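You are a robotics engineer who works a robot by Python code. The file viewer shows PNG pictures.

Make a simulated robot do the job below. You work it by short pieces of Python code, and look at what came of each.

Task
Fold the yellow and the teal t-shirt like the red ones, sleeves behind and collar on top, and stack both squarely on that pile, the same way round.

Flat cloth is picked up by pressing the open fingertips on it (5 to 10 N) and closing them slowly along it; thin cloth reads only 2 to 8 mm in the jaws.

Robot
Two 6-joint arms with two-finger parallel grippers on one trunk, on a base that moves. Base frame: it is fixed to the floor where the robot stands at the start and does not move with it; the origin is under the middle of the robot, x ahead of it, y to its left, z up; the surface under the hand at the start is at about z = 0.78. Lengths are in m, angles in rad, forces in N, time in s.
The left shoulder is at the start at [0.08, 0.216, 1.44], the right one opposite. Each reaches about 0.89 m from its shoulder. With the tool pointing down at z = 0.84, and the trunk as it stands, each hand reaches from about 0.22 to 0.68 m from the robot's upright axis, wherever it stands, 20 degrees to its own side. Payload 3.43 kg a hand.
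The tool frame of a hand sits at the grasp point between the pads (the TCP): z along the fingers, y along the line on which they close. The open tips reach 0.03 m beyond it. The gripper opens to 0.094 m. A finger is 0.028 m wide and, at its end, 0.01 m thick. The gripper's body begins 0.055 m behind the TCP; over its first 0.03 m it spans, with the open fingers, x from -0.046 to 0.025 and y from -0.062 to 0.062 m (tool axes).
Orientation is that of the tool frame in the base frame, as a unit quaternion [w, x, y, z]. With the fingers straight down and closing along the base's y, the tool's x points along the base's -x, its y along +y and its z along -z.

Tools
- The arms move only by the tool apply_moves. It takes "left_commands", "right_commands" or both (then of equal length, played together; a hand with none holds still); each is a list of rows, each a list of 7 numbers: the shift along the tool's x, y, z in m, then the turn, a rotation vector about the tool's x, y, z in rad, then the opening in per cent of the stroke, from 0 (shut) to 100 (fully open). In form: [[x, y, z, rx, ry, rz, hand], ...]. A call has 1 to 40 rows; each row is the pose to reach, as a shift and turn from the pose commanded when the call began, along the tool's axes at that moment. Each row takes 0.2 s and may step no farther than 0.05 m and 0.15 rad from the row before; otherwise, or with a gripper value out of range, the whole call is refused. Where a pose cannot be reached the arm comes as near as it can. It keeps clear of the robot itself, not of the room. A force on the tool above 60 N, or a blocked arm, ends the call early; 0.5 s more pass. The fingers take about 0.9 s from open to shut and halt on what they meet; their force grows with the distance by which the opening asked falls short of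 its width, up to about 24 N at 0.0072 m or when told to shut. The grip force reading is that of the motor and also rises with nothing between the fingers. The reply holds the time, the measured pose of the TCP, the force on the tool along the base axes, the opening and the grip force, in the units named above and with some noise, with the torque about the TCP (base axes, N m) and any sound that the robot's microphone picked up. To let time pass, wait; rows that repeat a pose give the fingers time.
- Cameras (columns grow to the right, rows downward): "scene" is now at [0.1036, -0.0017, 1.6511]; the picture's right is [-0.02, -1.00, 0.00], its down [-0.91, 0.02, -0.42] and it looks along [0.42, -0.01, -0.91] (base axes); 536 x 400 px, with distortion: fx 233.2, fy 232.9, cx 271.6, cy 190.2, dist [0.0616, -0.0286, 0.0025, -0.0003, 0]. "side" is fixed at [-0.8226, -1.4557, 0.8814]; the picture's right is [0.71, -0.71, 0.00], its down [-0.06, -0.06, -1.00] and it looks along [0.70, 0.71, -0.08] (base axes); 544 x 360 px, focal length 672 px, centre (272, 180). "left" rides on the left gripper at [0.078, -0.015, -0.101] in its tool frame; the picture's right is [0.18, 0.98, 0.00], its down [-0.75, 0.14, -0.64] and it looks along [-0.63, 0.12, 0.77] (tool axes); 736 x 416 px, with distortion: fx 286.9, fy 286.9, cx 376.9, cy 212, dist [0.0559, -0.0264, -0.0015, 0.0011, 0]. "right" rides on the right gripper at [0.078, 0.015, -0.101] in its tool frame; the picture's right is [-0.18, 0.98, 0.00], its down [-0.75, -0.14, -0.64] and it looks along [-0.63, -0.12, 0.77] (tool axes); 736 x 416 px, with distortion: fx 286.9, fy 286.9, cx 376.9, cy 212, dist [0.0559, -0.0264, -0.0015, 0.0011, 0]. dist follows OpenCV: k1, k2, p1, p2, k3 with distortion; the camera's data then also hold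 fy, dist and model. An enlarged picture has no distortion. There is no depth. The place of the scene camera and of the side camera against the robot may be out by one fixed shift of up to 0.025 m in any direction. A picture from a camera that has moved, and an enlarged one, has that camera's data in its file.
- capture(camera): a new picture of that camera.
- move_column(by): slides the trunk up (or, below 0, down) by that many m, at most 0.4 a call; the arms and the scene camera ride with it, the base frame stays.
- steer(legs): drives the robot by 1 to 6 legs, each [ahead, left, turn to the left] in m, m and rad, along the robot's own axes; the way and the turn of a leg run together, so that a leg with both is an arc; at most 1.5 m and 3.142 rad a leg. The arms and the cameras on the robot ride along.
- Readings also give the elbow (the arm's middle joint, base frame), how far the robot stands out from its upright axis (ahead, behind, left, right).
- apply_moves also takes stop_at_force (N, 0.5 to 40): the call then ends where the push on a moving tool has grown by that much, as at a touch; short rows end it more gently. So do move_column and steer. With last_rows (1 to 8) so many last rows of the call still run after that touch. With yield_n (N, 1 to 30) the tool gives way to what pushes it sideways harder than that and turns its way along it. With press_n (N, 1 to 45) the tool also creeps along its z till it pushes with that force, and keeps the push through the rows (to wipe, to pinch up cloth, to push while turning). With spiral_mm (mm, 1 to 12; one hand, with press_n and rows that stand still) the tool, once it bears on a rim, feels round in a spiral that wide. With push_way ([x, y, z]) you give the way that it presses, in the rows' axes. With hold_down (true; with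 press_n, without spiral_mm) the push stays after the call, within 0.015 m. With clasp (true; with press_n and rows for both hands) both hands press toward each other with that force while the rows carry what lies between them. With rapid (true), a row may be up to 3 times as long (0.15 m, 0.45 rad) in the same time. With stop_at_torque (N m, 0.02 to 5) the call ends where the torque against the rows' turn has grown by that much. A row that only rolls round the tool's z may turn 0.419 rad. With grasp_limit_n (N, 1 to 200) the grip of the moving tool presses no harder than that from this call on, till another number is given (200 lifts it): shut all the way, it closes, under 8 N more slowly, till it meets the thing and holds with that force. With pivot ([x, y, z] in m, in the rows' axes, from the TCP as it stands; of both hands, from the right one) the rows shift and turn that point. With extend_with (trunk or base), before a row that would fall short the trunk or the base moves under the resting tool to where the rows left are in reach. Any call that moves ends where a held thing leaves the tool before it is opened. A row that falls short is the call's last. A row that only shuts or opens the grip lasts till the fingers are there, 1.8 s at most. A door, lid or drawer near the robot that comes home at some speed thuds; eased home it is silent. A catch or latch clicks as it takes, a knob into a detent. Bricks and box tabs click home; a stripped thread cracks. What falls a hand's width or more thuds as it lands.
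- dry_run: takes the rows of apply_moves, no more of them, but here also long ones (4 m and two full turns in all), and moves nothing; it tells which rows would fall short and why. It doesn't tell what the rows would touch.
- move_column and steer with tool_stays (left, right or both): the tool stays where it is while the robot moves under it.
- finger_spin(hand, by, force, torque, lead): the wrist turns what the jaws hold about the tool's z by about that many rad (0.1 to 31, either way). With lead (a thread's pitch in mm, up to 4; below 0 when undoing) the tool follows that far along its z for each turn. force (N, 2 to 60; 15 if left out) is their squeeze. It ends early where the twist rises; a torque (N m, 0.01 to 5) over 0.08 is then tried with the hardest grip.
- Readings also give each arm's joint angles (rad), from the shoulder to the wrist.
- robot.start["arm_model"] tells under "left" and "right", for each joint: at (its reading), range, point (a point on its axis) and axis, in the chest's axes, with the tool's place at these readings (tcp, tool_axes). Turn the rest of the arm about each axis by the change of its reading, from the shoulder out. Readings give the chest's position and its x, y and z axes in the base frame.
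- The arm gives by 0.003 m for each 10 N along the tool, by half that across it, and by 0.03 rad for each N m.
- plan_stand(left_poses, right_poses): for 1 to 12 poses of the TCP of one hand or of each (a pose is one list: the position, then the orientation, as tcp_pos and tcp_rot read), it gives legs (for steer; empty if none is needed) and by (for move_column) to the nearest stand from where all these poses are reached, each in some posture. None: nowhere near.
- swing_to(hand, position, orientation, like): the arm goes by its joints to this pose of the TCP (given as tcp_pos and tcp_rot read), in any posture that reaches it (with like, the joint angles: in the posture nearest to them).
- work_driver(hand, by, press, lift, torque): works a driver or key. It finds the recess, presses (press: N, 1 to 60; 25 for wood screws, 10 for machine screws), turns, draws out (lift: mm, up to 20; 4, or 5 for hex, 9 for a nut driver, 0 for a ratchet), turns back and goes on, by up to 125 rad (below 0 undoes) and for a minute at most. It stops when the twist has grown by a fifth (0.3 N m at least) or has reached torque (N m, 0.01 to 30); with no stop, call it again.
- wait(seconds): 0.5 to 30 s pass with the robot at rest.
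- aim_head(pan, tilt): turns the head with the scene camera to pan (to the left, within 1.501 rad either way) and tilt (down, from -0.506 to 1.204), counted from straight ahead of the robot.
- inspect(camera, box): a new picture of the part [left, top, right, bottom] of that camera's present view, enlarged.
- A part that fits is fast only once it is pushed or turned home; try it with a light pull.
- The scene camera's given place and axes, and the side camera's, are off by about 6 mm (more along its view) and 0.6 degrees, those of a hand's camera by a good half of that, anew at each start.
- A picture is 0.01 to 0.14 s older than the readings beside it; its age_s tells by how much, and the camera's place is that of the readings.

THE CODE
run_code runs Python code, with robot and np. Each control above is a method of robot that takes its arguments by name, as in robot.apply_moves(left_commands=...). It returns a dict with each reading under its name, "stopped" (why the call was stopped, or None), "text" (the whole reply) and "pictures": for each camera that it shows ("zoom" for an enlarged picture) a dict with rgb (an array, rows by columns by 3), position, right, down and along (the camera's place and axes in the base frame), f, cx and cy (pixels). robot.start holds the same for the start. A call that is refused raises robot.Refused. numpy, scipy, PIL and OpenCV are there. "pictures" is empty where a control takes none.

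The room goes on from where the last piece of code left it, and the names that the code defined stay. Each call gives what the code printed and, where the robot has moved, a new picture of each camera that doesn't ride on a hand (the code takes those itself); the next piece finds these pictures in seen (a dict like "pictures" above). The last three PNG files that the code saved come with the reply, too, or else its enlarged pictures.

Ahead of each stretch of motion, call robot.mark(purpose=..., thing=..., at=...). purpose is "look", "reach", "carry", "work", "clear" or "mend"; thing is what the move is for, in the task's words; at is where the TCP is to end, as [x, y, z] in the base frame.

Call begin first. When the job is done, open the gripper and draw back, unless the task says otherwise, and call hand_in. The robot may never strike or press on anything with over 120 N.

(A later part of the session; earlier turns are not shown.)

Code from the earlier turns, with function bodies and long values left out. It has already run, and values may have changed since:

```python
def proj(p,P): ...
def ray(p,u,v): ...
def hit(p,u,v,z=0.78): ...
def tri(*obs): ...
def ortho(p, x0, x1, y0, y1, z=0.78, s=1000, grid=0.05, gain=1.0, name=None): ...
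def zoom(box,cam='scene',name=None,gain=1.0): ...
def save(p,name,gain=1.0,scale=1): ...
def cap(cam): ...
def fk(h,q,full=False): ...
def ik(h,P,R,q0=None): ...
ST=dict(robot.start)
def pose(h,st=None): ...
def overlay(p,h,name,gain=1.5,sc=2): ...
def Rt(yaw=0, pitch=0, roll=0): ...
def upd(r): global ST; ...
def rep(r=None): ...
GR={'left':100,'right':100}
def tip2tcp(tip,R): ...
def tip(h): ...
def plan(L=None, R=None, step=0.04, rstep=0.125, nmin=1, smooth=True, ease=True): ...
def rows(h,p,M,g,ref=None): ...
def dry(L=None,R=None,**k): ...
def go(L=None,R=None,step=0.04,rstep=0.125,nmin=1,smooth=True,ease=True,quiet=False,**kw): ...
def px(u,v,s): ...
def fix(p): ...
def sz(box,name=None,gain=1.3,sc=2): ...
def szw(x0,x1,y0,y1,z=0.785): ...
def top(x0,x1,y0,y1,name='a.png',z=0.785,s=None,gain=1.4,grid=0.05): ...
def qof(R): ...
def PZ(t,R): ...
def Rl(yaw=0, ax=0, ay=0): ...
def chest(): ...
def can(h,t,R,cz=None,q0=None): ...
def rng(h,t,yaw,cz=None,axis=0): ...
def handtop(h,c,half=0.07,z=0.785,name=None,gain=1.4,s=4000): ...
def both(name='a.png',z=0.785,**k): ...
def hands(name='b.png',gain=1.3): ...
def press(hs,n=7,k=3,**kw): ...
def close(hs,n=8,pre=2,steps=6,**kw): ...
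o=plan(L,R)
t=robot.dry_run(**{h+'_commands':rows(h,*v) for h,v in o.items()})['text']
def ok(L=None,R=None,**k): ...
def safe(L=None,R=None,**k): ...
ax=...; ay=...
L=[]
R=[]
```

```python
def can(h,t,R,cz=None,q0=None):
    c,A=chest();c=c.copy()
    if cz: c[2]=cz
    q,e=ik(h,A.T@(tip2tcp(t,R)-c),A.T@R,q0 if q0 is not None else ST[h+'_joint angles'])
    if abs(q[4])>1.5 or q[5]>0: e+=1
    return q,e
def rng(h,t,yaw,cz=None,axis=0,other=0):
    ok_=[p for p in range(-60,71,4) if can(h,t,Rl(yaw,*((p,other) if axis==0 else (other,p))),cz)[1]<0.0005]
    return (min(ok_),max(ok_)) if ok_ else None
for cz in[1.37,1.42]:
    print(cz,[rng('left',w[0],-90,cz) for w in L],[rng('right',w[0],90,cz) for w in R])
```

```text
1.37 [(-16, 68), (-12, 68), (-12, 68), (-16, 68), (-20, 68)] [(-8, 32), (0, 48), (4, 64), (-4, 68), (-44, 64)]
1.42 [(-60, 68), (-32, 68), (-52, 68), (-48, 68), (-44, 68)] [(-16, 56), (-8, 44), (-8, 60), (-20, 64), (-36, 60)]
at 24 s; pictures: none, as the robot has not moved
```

```python
L=[];R=[]
for f,al,ar in zip([0.2,0.4,0.6,0.8,1.0],[-2,-5,-8,-12,-18],[2,6,6,0,-22]):
    th=np.pi*f
    L.append(([0.362-0.038*np.cos(th),-0.0927,0.794+0.02*np.sin(th)],Rl(-90,al),0))
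    R.append(([0.358-0.128*np.cos(th),-0.406,0.795+0.075*np.sin(th)],Rl(56.5+62*f,ar,-16*(1-f)),0))
if safe(L,R,step=0.03,rstep=0.1):
    Y1=top(0.17,0.8,-0.62,0.05,'a.png',gain=1.1);hands();Z=zoom([180,110,380,200],'side');save(Z,'c.png',1.6,2)
```

```text
left [ 0.409  -0.0923  0.8222] F [ 1.1 -0.3  1.3] w 0.0058 g 2.2 q [-0.49  0.15  0.    1.54  0.16 -1.96 -1.04]
right [ 0.4967 -0.4061  0.8227] F [-1.6 -0.1  1.4] w 0.0041 g 24.5 q [ 0.17  0.32  0.    1.29 -0.06 -1.99 -2.24]
t 27.5 stopped None base [0.0326, -0.1149, 0.005] chest [0.031, -0.1143, 1.3696]
["left joints allow a turn about the tool's z of: [1.92, -4.014]", "right joints allow a turn about the tool's z of: [5.236, -0.698]", 'stops so far: 1']
at 28 s; pictures: scene, side, a.png, b.png, c.png
```

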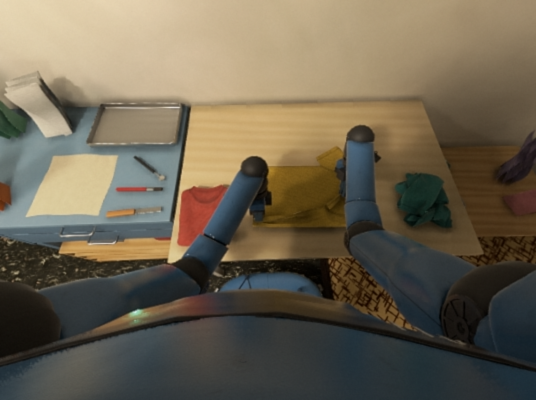

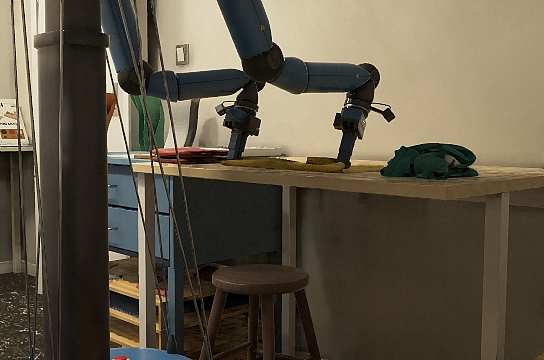

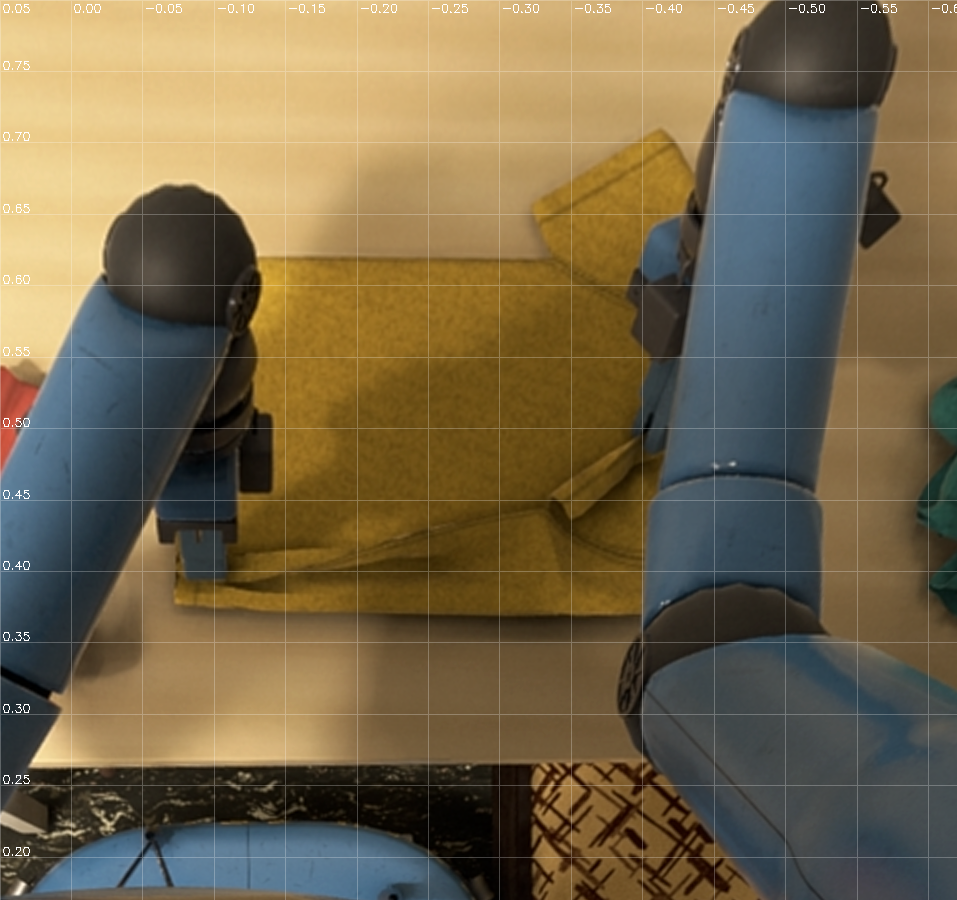

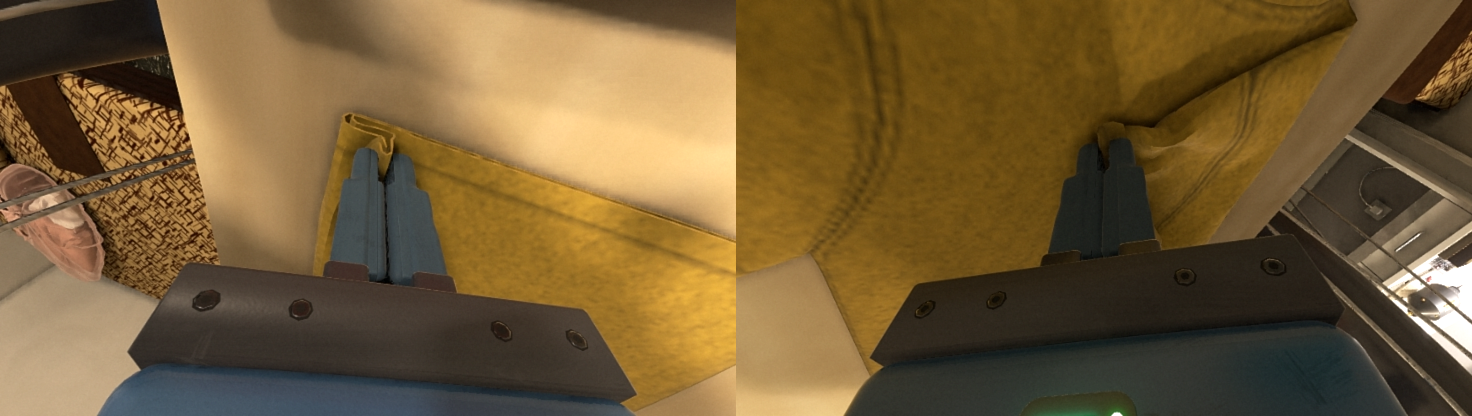

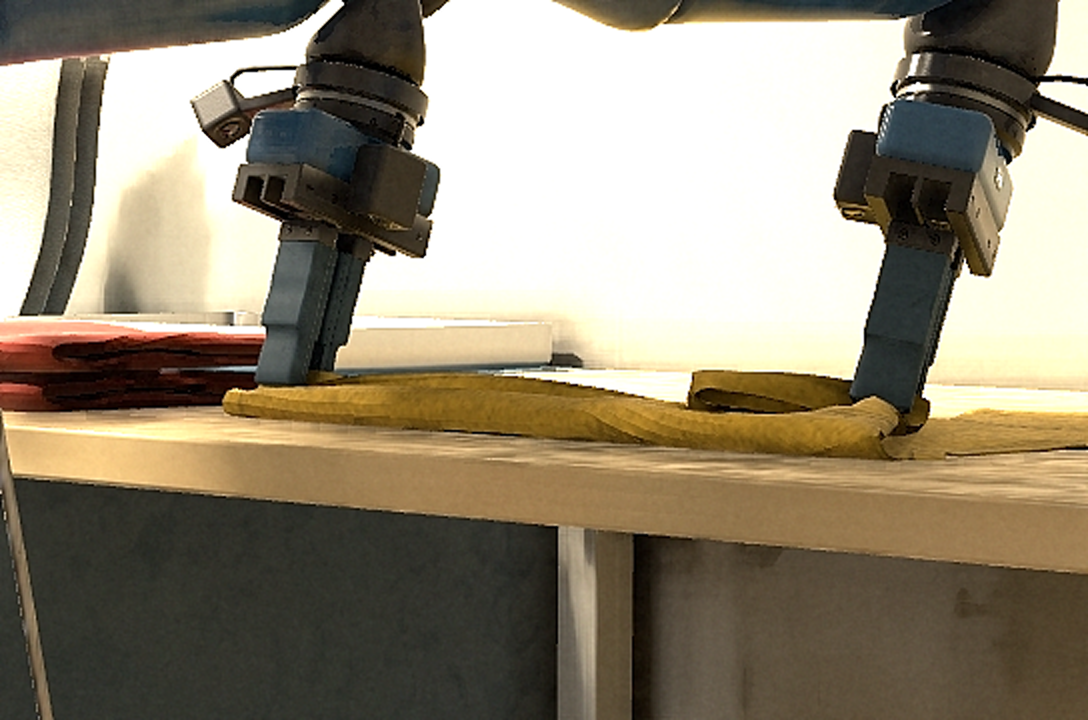

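```python
robot.mark(purpose='clear',thing='yellow t-shirt',at=[0.60,-0.095,0.85])
go([([0.412,-0.0927,0.796],None,30)],[([0.497,-0.401,0.797],None,30)],nmin=3,quiet=True)
robot.mark(purpose='reach',thing='yellow t-shirt',at=[0.597,-0.095,0.84])
fR=np.array([0.709,-0.412]);n=np.array([-0.86,-0.51]);e=np.array([-0.51,0.86])
pR=fR+0.022*e+0.021*n;print(pR)
L=[([0.445,-0.0927,0.802],Rl(-90,-18),34),([0.52,-0.094,0.83],Rl(-90,-8),34),([0.598,-0.095,0.812],Rl(-90,0),34)]
R=[([0.53,-0.385,0.803],Rl(118.5,-20),34),([0.60,-0.395,0.83],Rl(120,-8),34),([*pR,0.812],Rl(120.5,4),34)]
if safe(L,R):
    Y1=top(0.25,0.8,-0.62,0.05,'a.png',gain=1.1);both('b.png',z=0.783);Z=zoom([180,110,380,200],'side');save(Z,'c.png',1.6,2)
```

```text
[ 0.67972 -0.40379]
left [ 0.5978 -0.0938  0.8427] F [0.1 0.5 0.1] w 0.0317 g 0.0 q [-0.38  0.51  0.    1.11  0.   -1.62 -1.19]
right [ 0.6778 -0.4045  0.843 ] F [-0.9 -0.2 -0.8] w 0.0314 g 0.2 q [ 0.13  0.63  0.    0.9   0.   -1.46 -2.23]
t 30.4 stopped None base [0.0326, -0.1149, 0.005] chest [0.0299, -0.1143, 1.3696]
["left joints allow a turn about the tool's z of: [1.745, -4.189]", "right joints allow a turn about the tool's z of: [5.236, -0.698]", 'stops so far: 1']
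at 30 s; pictures: scene, side, a.png, b.png, c.png
```

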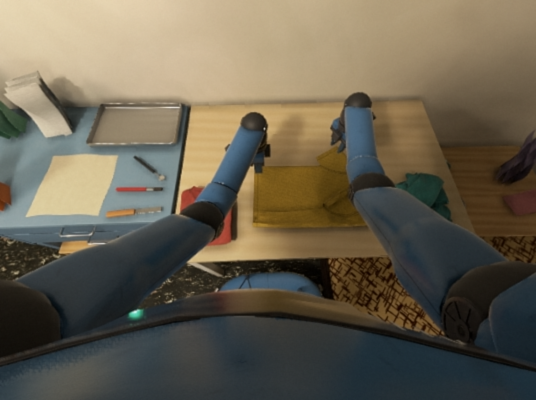

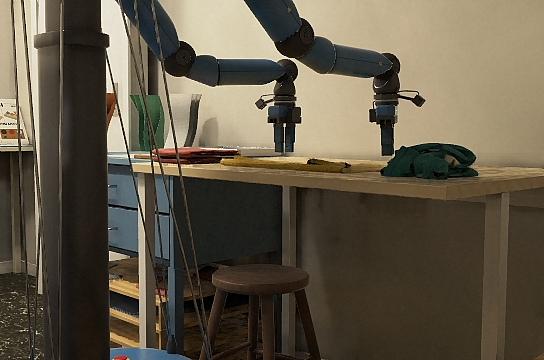

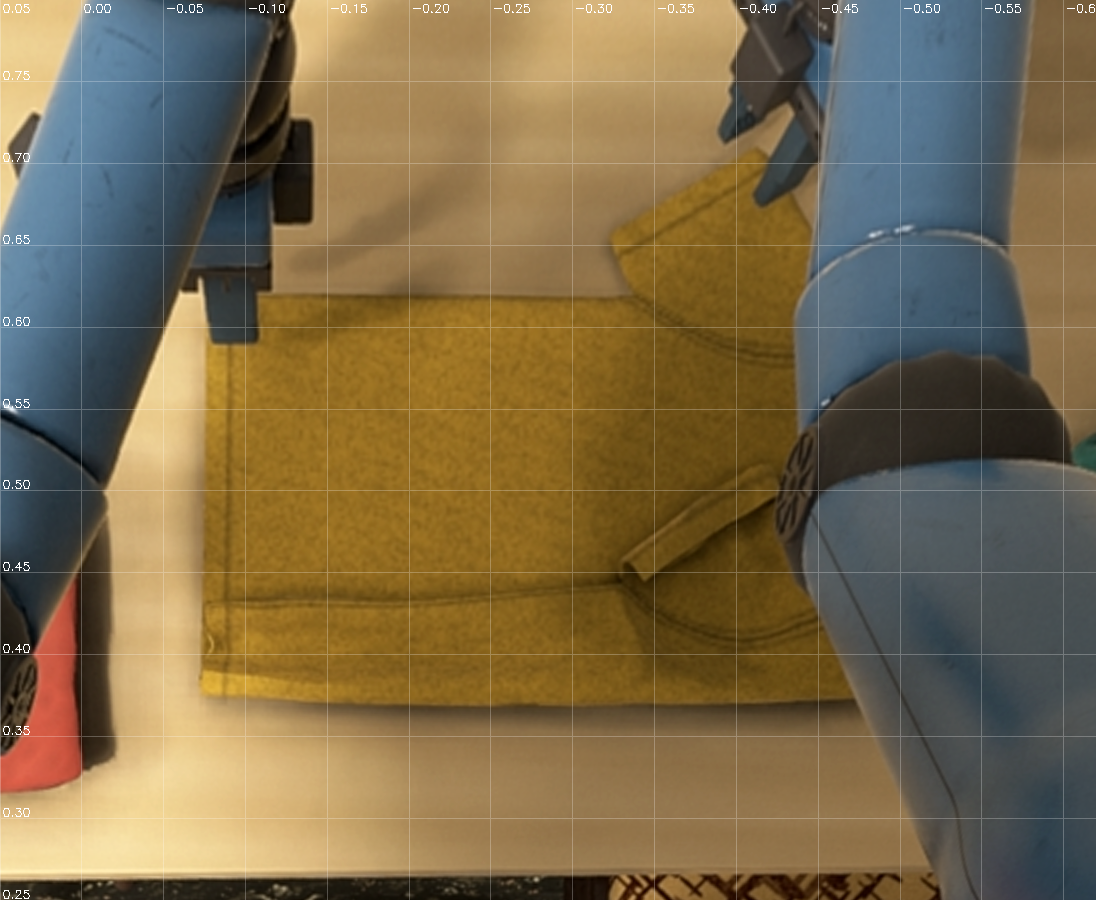

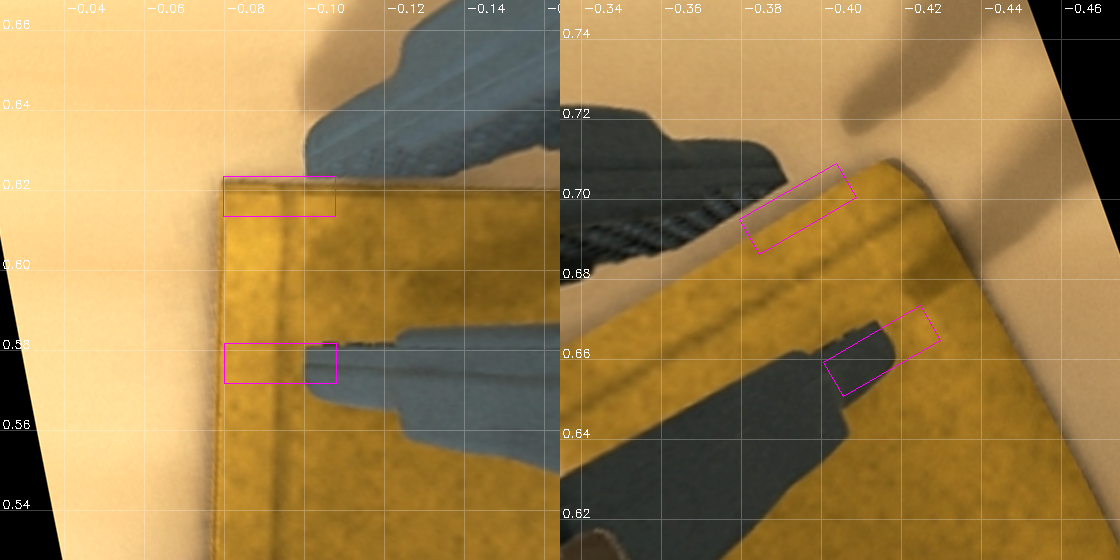

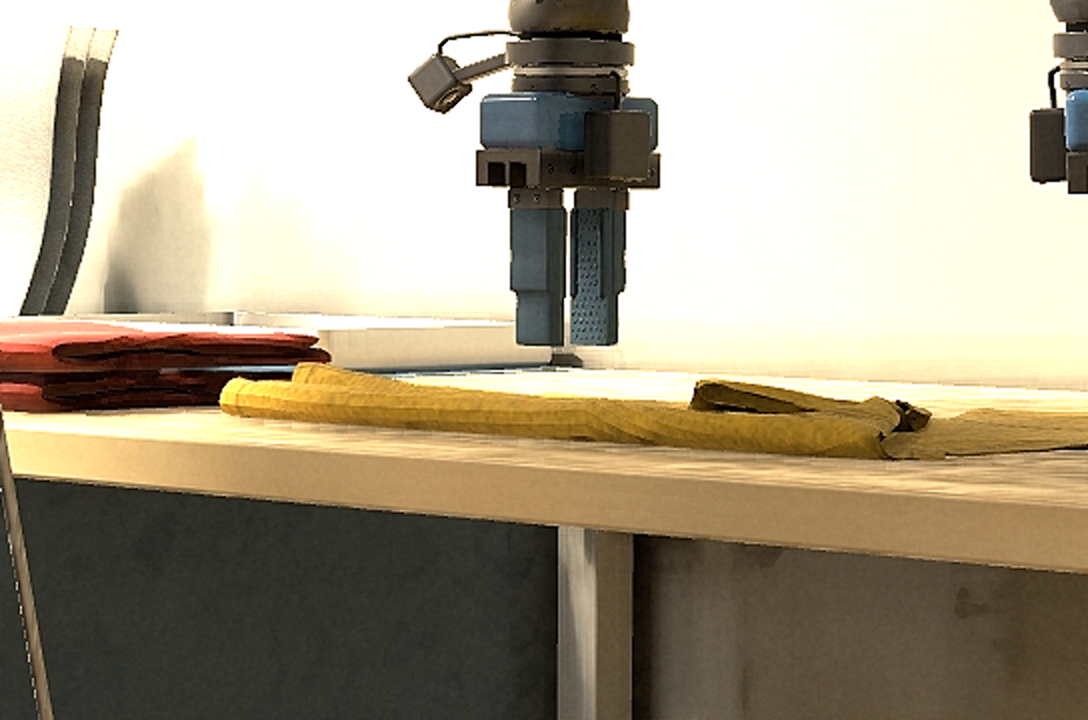

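```python
def pinch(sh,n=8,pre=3,steps=8):
    # sh: hand -> shift of the TCP (base frame) while closing
    a={}
    for h,s in sh.items():
        _,R_=pose(h);s=R_.T@np.array([*s[:2],0.]);s[2]=0
        rws=[[0,0,0,0,0,0,GR[h]]]*pre
        for f in np.arange(1,steps+1)/steps: rws.append([*map(float,s*f),0,0,0,float(GR[h]*(1-f))])
        rws+= [rws[-1]]*2
        a[h+'_commands']=rws;GR[h]=0
    r=upd(robot.apply_moves(**a,press_n=n));rep();return r
robot.mark(purpose='reach',thing='yellow t-shirt',at=[0.587,-0.096,0.812])
go([([0.600,-0.096,0.784],Rl(-90),34)],[([0.680,-0.4035,0.784],Rl(120.5,0),34)],nmin=3)
pinch({'left':[-0.012,0],'right':0.012*n})
hands();
```

```text
left [ 0.6003 -0.0959  0.8135] F [-0.1 -0.4  0.6] w 0.0317 g 0.1 q [-0.39  0.52  0.    0.99 -0.   -1.51 -1.18]
right [ 0.6802 -0.4034  0.8135] F [-0.8  0.5  1.6] w 0.0314 g 0.0 q [ 0.13  0.75  0.    0.58 -0.   -1.33 -2.24]
t 31.5 stopped None base [0.0326, -0.1149, 0.005] chest [0.0303, -0.114, 1.3697]
["left joints allow a turn about the tool's z of: [1.745, -4.189]", "right joints allow a turn about the tool's z of: [5.236, -0.698]", 'stops so far: 1']
left [ 0.5897 -0.0964  0.8124] F [ 3.1 -0.8  7.8] w 0.0036 g 24.3 q [-0.39  0.49  0.    1.04 -0.   -1.52 -1.18]
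right [ 0.6711 -0.4084  0.8127] F [1.8 0.2 8.8] w 0.0036 g 24.2 q [ 0.14  0.7   0.    0.67  0.   -1.36 -2.25]
t 34.4 stopped None base [0.0326, -0.1149, 0.005] chest [0.0289, -0.1134, 1.3697]
at 34 s; pictures: scene, side, b.png
```

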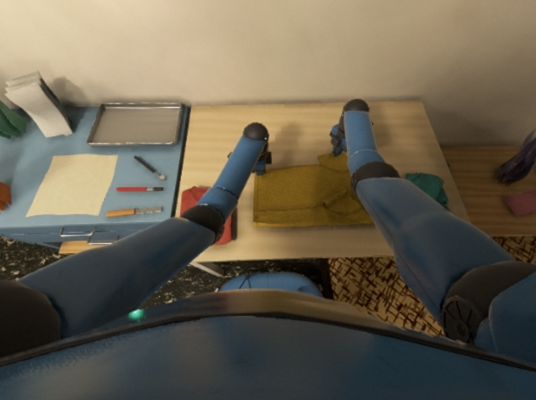

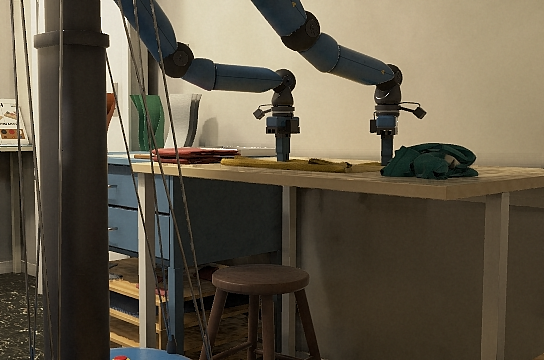

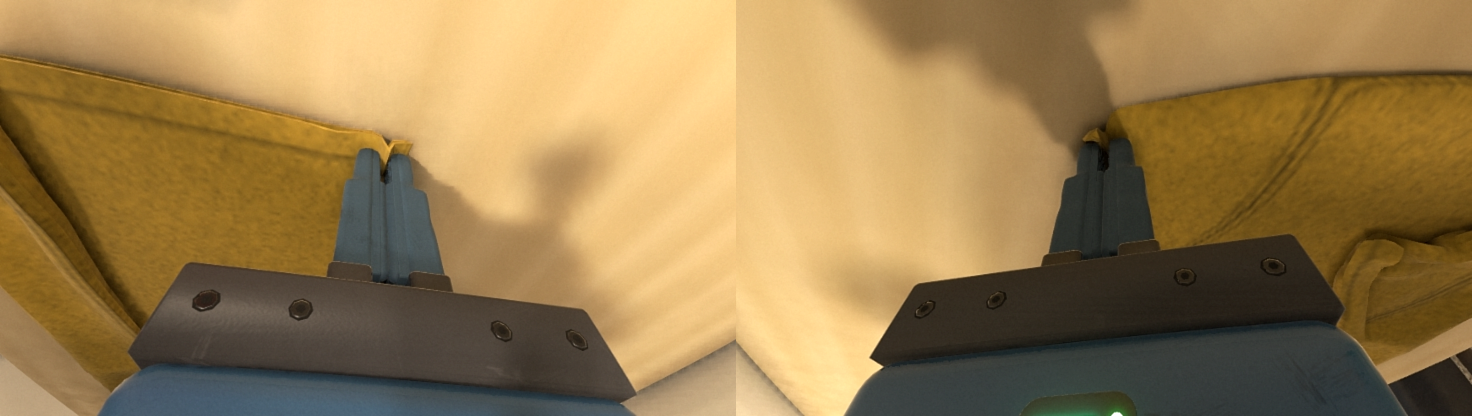

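```python
robot.mark(purpose='work',thing='yellow t-shirt',at=[0.412,-0.408,0.826])
L=[];R=[]
for f in [0.2,0.4,0.6,0.8,1.0]:
    th=np.pi*f
    L.append(([0.555+0.034*np.cos(th),-0.0955,0.785+0.012*f+0.024*np.sin(th)],Rl(-90,45*f),0))
    R.append(([0.551+0.119*np.cos(th),-0.408,0.785+0.023*f+0.08*np.sin(th)],Rl(120.5-58*f,45*f),0))
if safe(L,R,step=0.03,rstep=0.1):
    Y1=top(0.25,0.7,-0.62,0.05,'a.png',gain=1.1);hands();Z=zoom([180,110,380,200],'side');save(Z,'c.png',1.6,2)
```

```text
right hand would fall short: row 11, 12, 13 (row 11: the arm would meet the robot's body; short by 0.01 m and 0.052 rad; no clear posture reaches the last pose from here; it does with the base -0.071 m ahead and 0.071 to the left; it does with the tool turned by [-0.175, -0.07, -0.175] rad about the base axes; with extend_with the robot looks for a place from which the rows are in reach)
NOT RUN
at 34 s; pictures: scene, side
```

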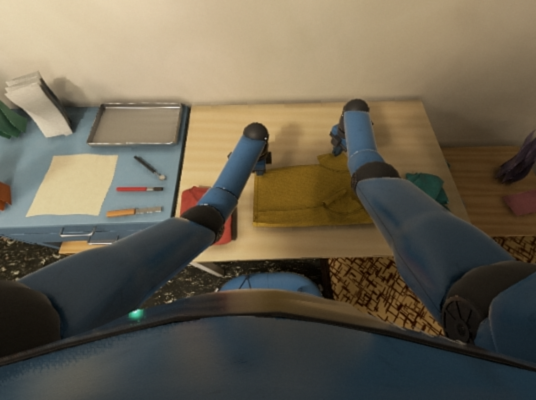

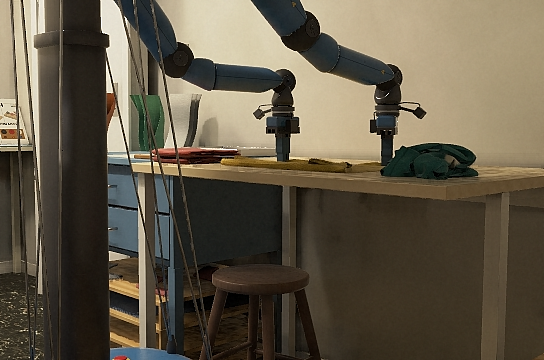

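```python
R=[]
for f in [0.2,0.4,0.6,0.8,1.0]:
    th=np.pi*f
    R.append(([0.551+0.119*np.cos(th),-0.408,0.785+0.023*f+0.08*np.sin(th)],Rl(120.5-60*f,38*f,-21*f),0))
if safe(L,R,step=0.03,rstep=0.1):
    Y1=top(0.25,0.7,-0.62,0.05,'a.png',gain=1.1);hands();Z=zoom([180,110,380,200],'side');save(Z,'c.png',1.6,2)
```

```text
left [ 0.4976 -0.0953  0.8145] F [ 0.9 -0.9 -0.3] w 0.0036 g 23.7 q [-0.68 -0.11  0.    1.66 -0.56 -0.97 -0.71]
right [ 0.412  -0.3981  0.8273] F [ 2.3 -0.2  2. ] w 0.0031 g 24.2 q [ 0.   -0.48  0.    2.   -0.44 -0.88 -0.89]
t 37.4 stopped None base [0.0326, -0.1149, 0.005] chest [0.0302, -0.1141, 1.3697]
["left joints allow a turn about the tool's z of: [2.269, -3.665]", "right joints allow a turn about the tool's z of: [3.84, -2.094]", 'stops so far: 1']
at 37 s; pictures: scene, side, a.png, b.png, c.png
```

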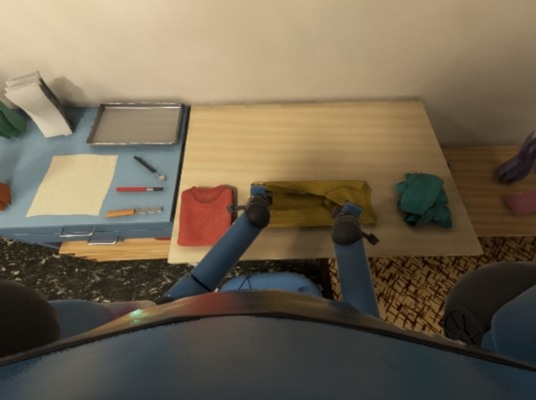

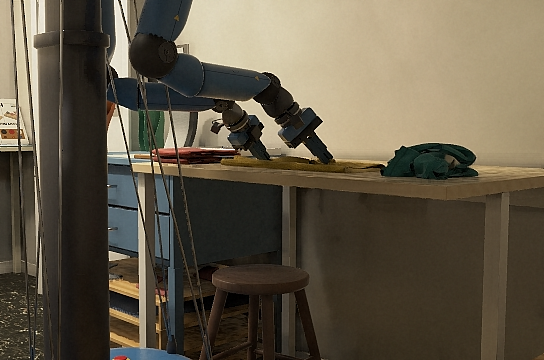

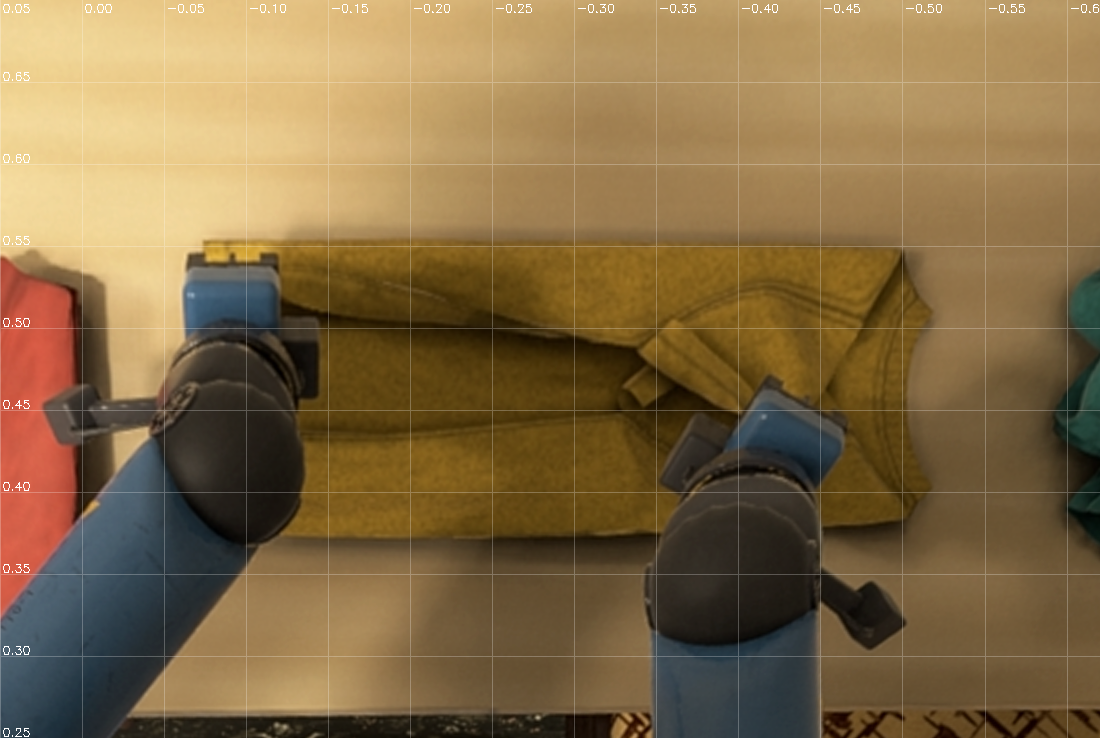

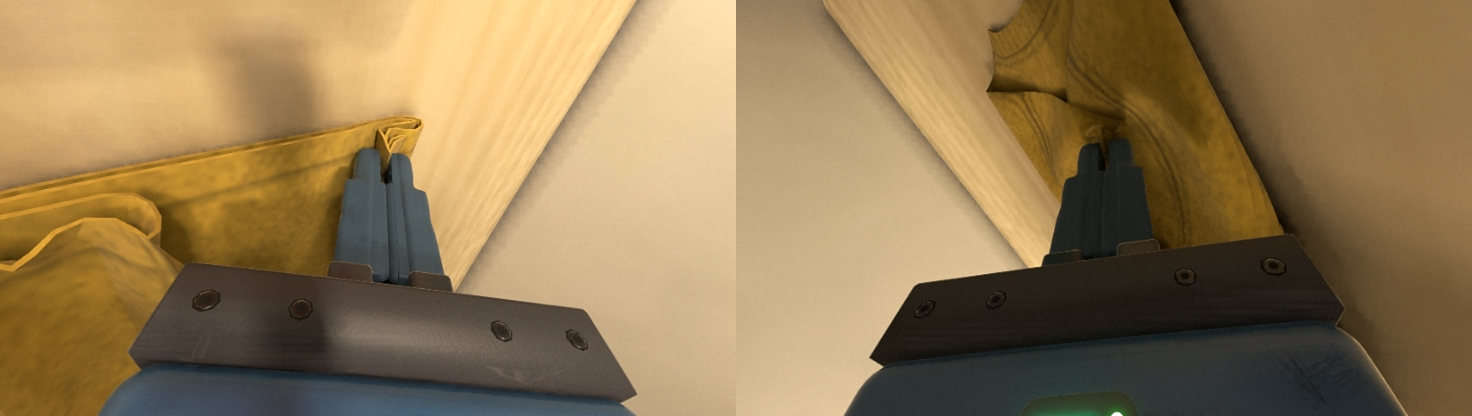

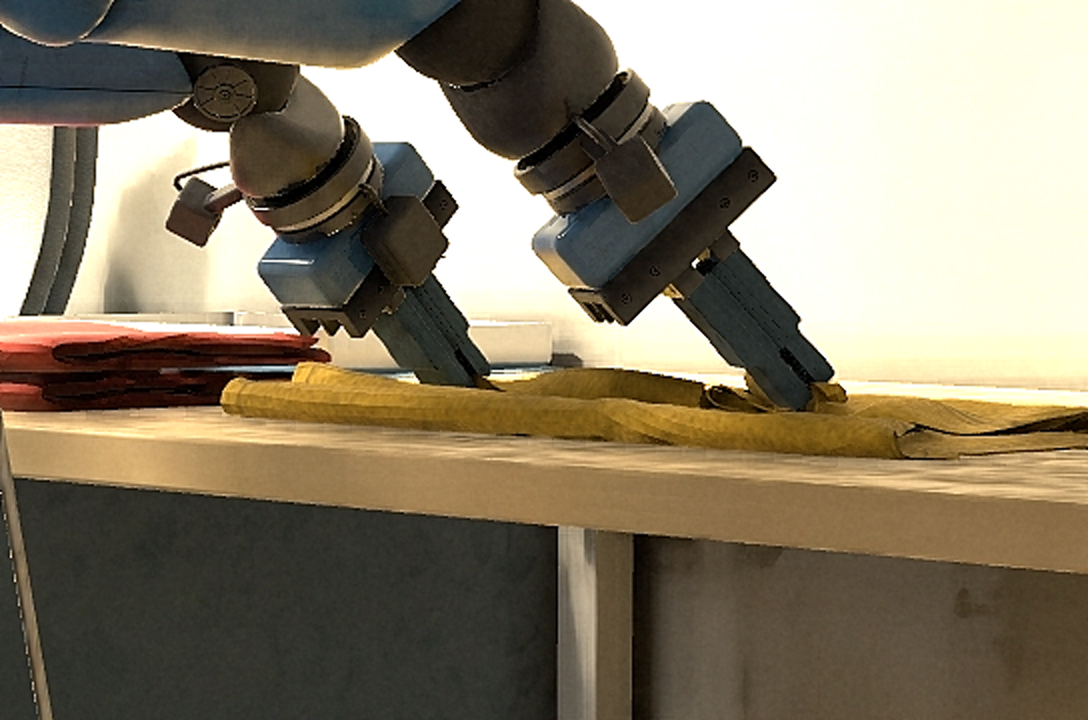

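```python
robot.mark(purpose='clear',thing='yellow t-shirt',at=[0.46,-0.11,0.86])
go([([0.511,-0.0955,0.797],None,0),([0.503,-0.0955,0.799],None,22)],[([0.421,-0.408,0.807],None,0),([0.414,-0.404,0.809],None,22)],nmin=4,quiet=True)
robot.mark(purpose='reach',thing='yellow t-shirt',at=[0.46,-0.11,0.855])
L=[([0.48,-0.0955,0.812],Rl(-90,42),26),([0.462,-0.10,0.84],Rl(-90,20),60),([0.46,-0.11,0.825],Rl(-90),100)]
R=[([0.395,-0.395,0.825],Rl(62,32,-21),26),([0.42,-0.42,0.85],Rl(75,15,-10),60),([0.46,-0.455,0.825],Rl(90),100)]
if safe(L,R):
    Y1=top(0.25,0.7,-0.62,0.05,'a.png',gain=1.1,z=0.79);both('b.png',z=0.79,half=0.11,s=2500);Z=zoom([180,110,380,200],'side');save(Z,'c.png',1.6,2)
```

```text
left [ 0.4598 -0.1102  0.855 ] F [ 1.1 -0.3  0.3] w 0.0941 g 0.1 q [-0.55  0.15  0.    1.67 -0.   -1.82 -1.03]
right [ 0.4591 -0.455   0.8556] F [ 0.3  0.1 -0.6] w 0.0941 g 0.1 q [ 0.35  0.05  0.    1.8   0.   -1.85 -1.91]
t 41.3 stopped None base [0.0326, -0.1149, 0.005] chest [0.0303, -0.114, 1.3696]
["left joints allow a turn about the tool's z of: [1.92, -4.014]", "right joints allow a turn about the tool's z of: [4.887, -1.047]", 'stops so far: 1']
at 41 s; pictures: scene, side, a.png, b.png, c.png
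```

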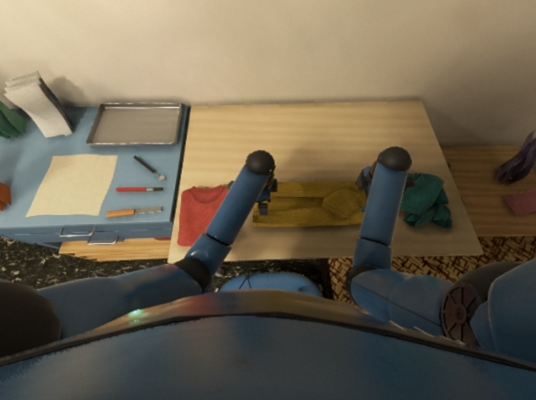

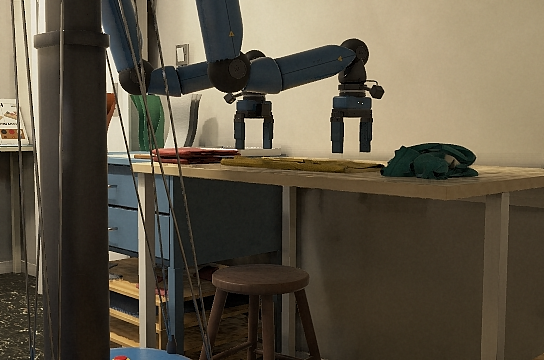

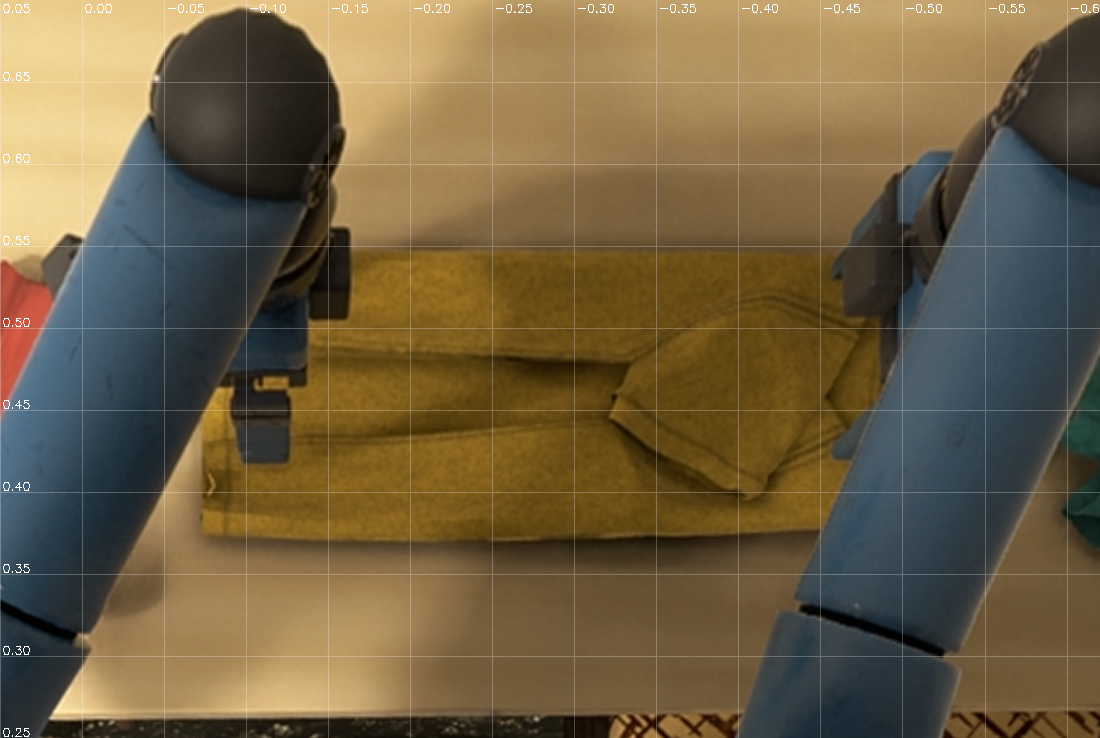

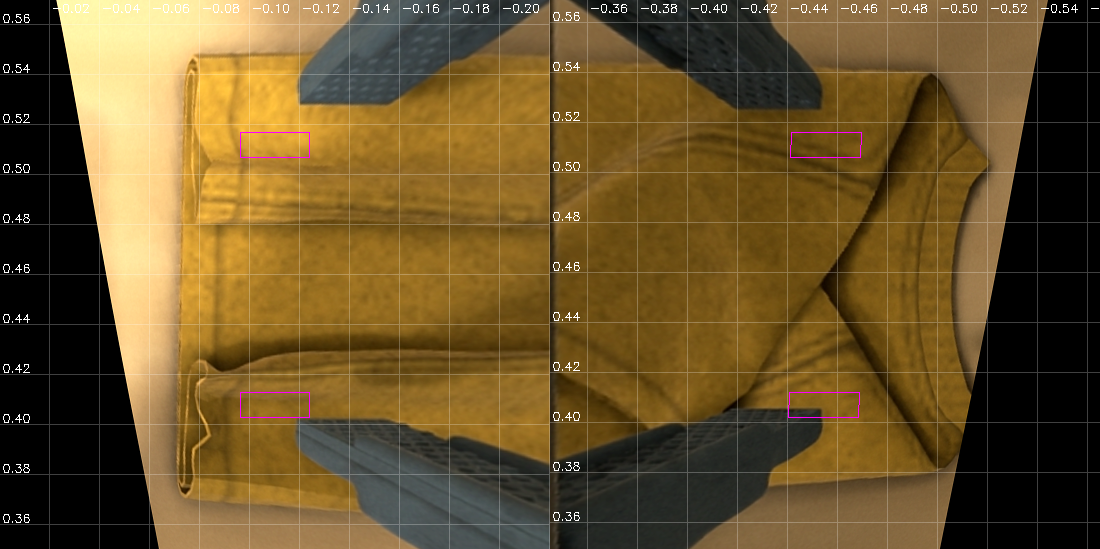

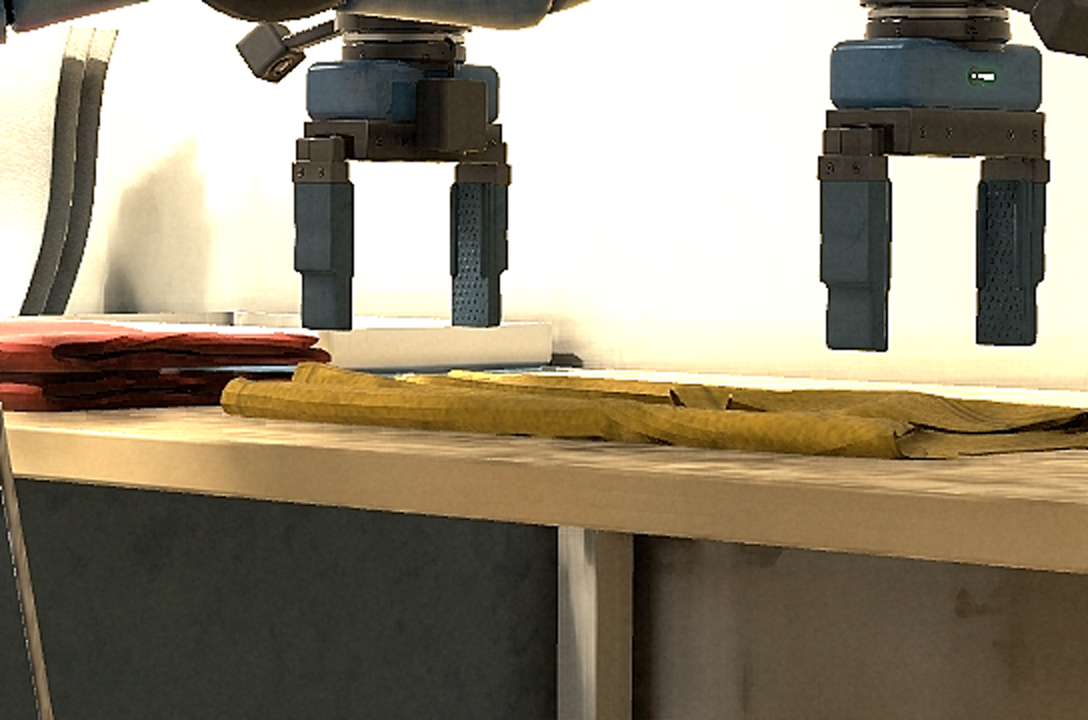

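```python
def rotpath(fs,z=0.786):
    L=[];R=[]
    for f in fs:
        a=np.radians(90*f)
        c=np.array([0.46+0.043*min(1,f*2.0),-0.2825+0.155*f**1.8]);d=0.1725*np.array([np.sin(a),np.cos(a)])
        L.append(([*(c+d),z],Rl(-90-90*f,8*f**2),100));R.append(([*(c-d),z],Rl(90-90*f),100))
    return L,R
L,R=rotpath(np.arange(0,11)/10)
ql=ST['left_joint angles'];qr=ST['right_joint angles']
for l,r_ in zip(L,R):
    ql,el=can('left',l[0],l[1],1.335,ql);qr,er=can('right',r_[0],r_[1],1.335,qr)
    print(np.round(l[0],3),np.round(ql,2),round(el,4),np.round(r_[0],3),np.round(qr,2),round(er,4))
print(can('left',[0.69,-0.06,0.783],Rl(-90),1.335),can('right',[0.69,-0.19,0.783],Rl(90),1.335))
```

```text
[ 0.46  -0.11   0.786] [-0.55  0.15  0.    1.65  0.   -1.81 -1.03] 0.0 [ 0.46  -0.455  0.786] [ 0.35  0.05  0.    1.78 -0.   -1.83 -1.92] 0.0
[ 0.496 -0.11   0.786] [-0.5   0.24  0.    1.54 -0.   -1.78 -1.23] 0.0 [ 0.442 -0.45   0.786] [ 0.35 -0.    0.    1.84 -0.   -1.84 -1.76] 0.0
[ 0.531 -0.11   0.786] [-0.47  0.32  0.    1.42 -0.   -1.74 -1.42] 0.0 [ 0.424 -0.438  0.786] [ 0.33 -0.06  0.    1.9  -0.   -1.84 -1.59] 0.0
[ 0.564 -0.111  0.786] [-0.44  0.41  0.    1.28 -0.01 -1.68 -1.6 ] 0.0 [ 0.407 -0.418  0.786] [ 0.29 -0.12  0.    1.96 -0.   -1.84 -1.39] 0.0
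[ 0.596 -0.113  0.786] [-0.42  0.5   0.    1.14 -0.01 -1.62 -1.78] 0.0 [ 0.393 -0.392  0.786] [ 0.22 -0.17  0.    2.02 -0.   -1.84 -1.16] 0.0
[ 0.625 -0.116  0.786] [-0.41  0.6   0.    0.98 -0.01 -1.54 -1.95] 0.0 [ 0.381 -0.36   0.786] [ 0.11 -0.22  0.    2.06 -0.   -1.84 -0.9 ] 0.0
[ 0.643 -0.119  0.786] [-0.4   0.65  0.    0.88 -0.02 -1.48 -2.11] 0.0 [ 0.363 -0.322  0.786] [-0.03 -0.28  0.    2.1   0.   -1.83 -0.6 ] 0.0
[ 0.657 -0.123  0.786] [-0.4   0.7   0.    0.79 -0.03 -1.43 -2.27] 0.0 [ 0.349 -0.279  0.786] [-0.21 -0.3   0.    2.12  0.   -1.82 -0.26] 0.0
[ 0.667 -0.125  0.786] [-0.4   0.74  0.    0.72 -0.04 -1.38 -2.42] 0.0 [ 0.339 -0.232  0.786] [-0.4  -0.29  0.    2.11  0.   -1.82  0.09] 0.0
[ 0.673 -0.127  0.786] [-0.4   0.75  0.    0.71 -0.05 -1.35 -2.57] 0.0 [ 0.333 -0.181  0.786] [-0.59 -0.24  0.    2.07  0.   -1.83  0.43] 0.0
[ 0.676 -0.127  0.786] [-0.41  0.73  0.    0.74 -0.06 -1.34 -2.73] 0.0 [ 0.33  -0.127  0.786] [-0.74 -0.15  0.    1.99  0.   -1.84  0.74] 0.0
(array([-2.73270642e-01,  8.93926146e-01,  0.00000000e+00,  4.10843477e-01,
        1.53294449e-04, -1.30479558e+00, -1.29914598e+00]), np.float64(2.0037406706695728e-09)) (array([-2.34865399e-01,  8.30983329e-01,  0.00000000e+00,  5.36604240e-01,
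        4.29573899e-05, -1.36781316e+00, -1.33443326e+00]), np.float64(6.588825093254139e-12))
at 41 s; pictures: none, as the robot has not moved
```

```python
robot.mark(purpose='reach',thing='yellow t-shirt',at=[0.46,-0.11,0.82])
upd(robot.move_column(by=-0.035));rep()
L,R=rotpath(np.arange(1,11)/10,z=0.787)
if ok(L,R):
    press(['left','right'],n=7,k=5)
    zl,zr=tip('left')[2],tip('right')[2];print(zl,zr)
    robot.mark(purpose='work',thing='yellow t-shirt',at=[0.676,-0.127,0.815])
    L,_=rotpath([0.1,0.2,0.3],zl);_,R=rotpath([0.1,0.2,0.3],zr)
    go(L,R,step=0.02,rstep=0.07,press_n=7)
    Y1=top(0.22,0.78,-0.62,0.05,'a.png',gain=1.1,z=0.79);hands();
```

```text
left [ 0.46   -0.1104  0.8208] F [-0.1  0.3 -0.2] w 0.0941 g 0.0 q [-0.55  0.15  0.    1.67 -0.   -1.82 -1.03]
right [ 0.4597 -0.4549  0.8204] F [ 1.1 -0.9  0.5] w 0.0941 g 0.0 q [ 0.35  0.05  0.    1.79  0.   -1.85 -1.91]
t 42.4 stopped None base [0.0326, -0.1149, 0.005] chest [0.0303, -0.1141, 1.3351]
left [ 0.4601 -0.1105  0.8144] F [0.3 0.9 6. ] w 0.0941 g 0.1 q [-0.55  0.15  0.    1.65 -0.   -1.8  -1.03]
right [ 0.4593 -0.4549  0.8148] F [ 1.2 -1.2  5.6] w 0.0941 g 0.1 q [ 0.35  0.05  0.    1.78  0.   -1.83 -1.91]
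t 43.6 stopped None base [0.0326, -0.1149, 0.005] chest [0.0297, -0.1138, 1.3352]
['chest axes: [[1.0, 0.0015, 0.0005], [-0.0015, 1.0, -0.0003], [-0.0005, 0.0003, 1.0]]', 'head pan, tilt: [-0.024, 1.138]', 'stops so far: 1']
0.7844001200360108 0.784800059932516
left [ 0.563  -0.1109  0.8144] F [-2.3 -0.8  6.8] w 0.0941 g 0.1 q [-0.44  0.42  0.    1.27 -0.   -1.68 -1.6 ]
right [ 0.4082 -0.4194  0.8144] F [-0.3 -3.5  8.7] w 0.0941 g 0.1 q [ 0.29 -0.11  0.    1.95 -0.   -1.84 -1.4 ]
t 45.8 stopped None base [0.0326, -0.1149, 0.005] chest [0.0294, -0.1141, 1.3351]
["left joints allow a turn about the tool's z of: [1.396, -4.538]", "right joints allow a turn about the tool's z of: [4.363, -1.571]", 'stops so far: 1']
at 46 s; pictures: scene, side, a.png, b.png
```

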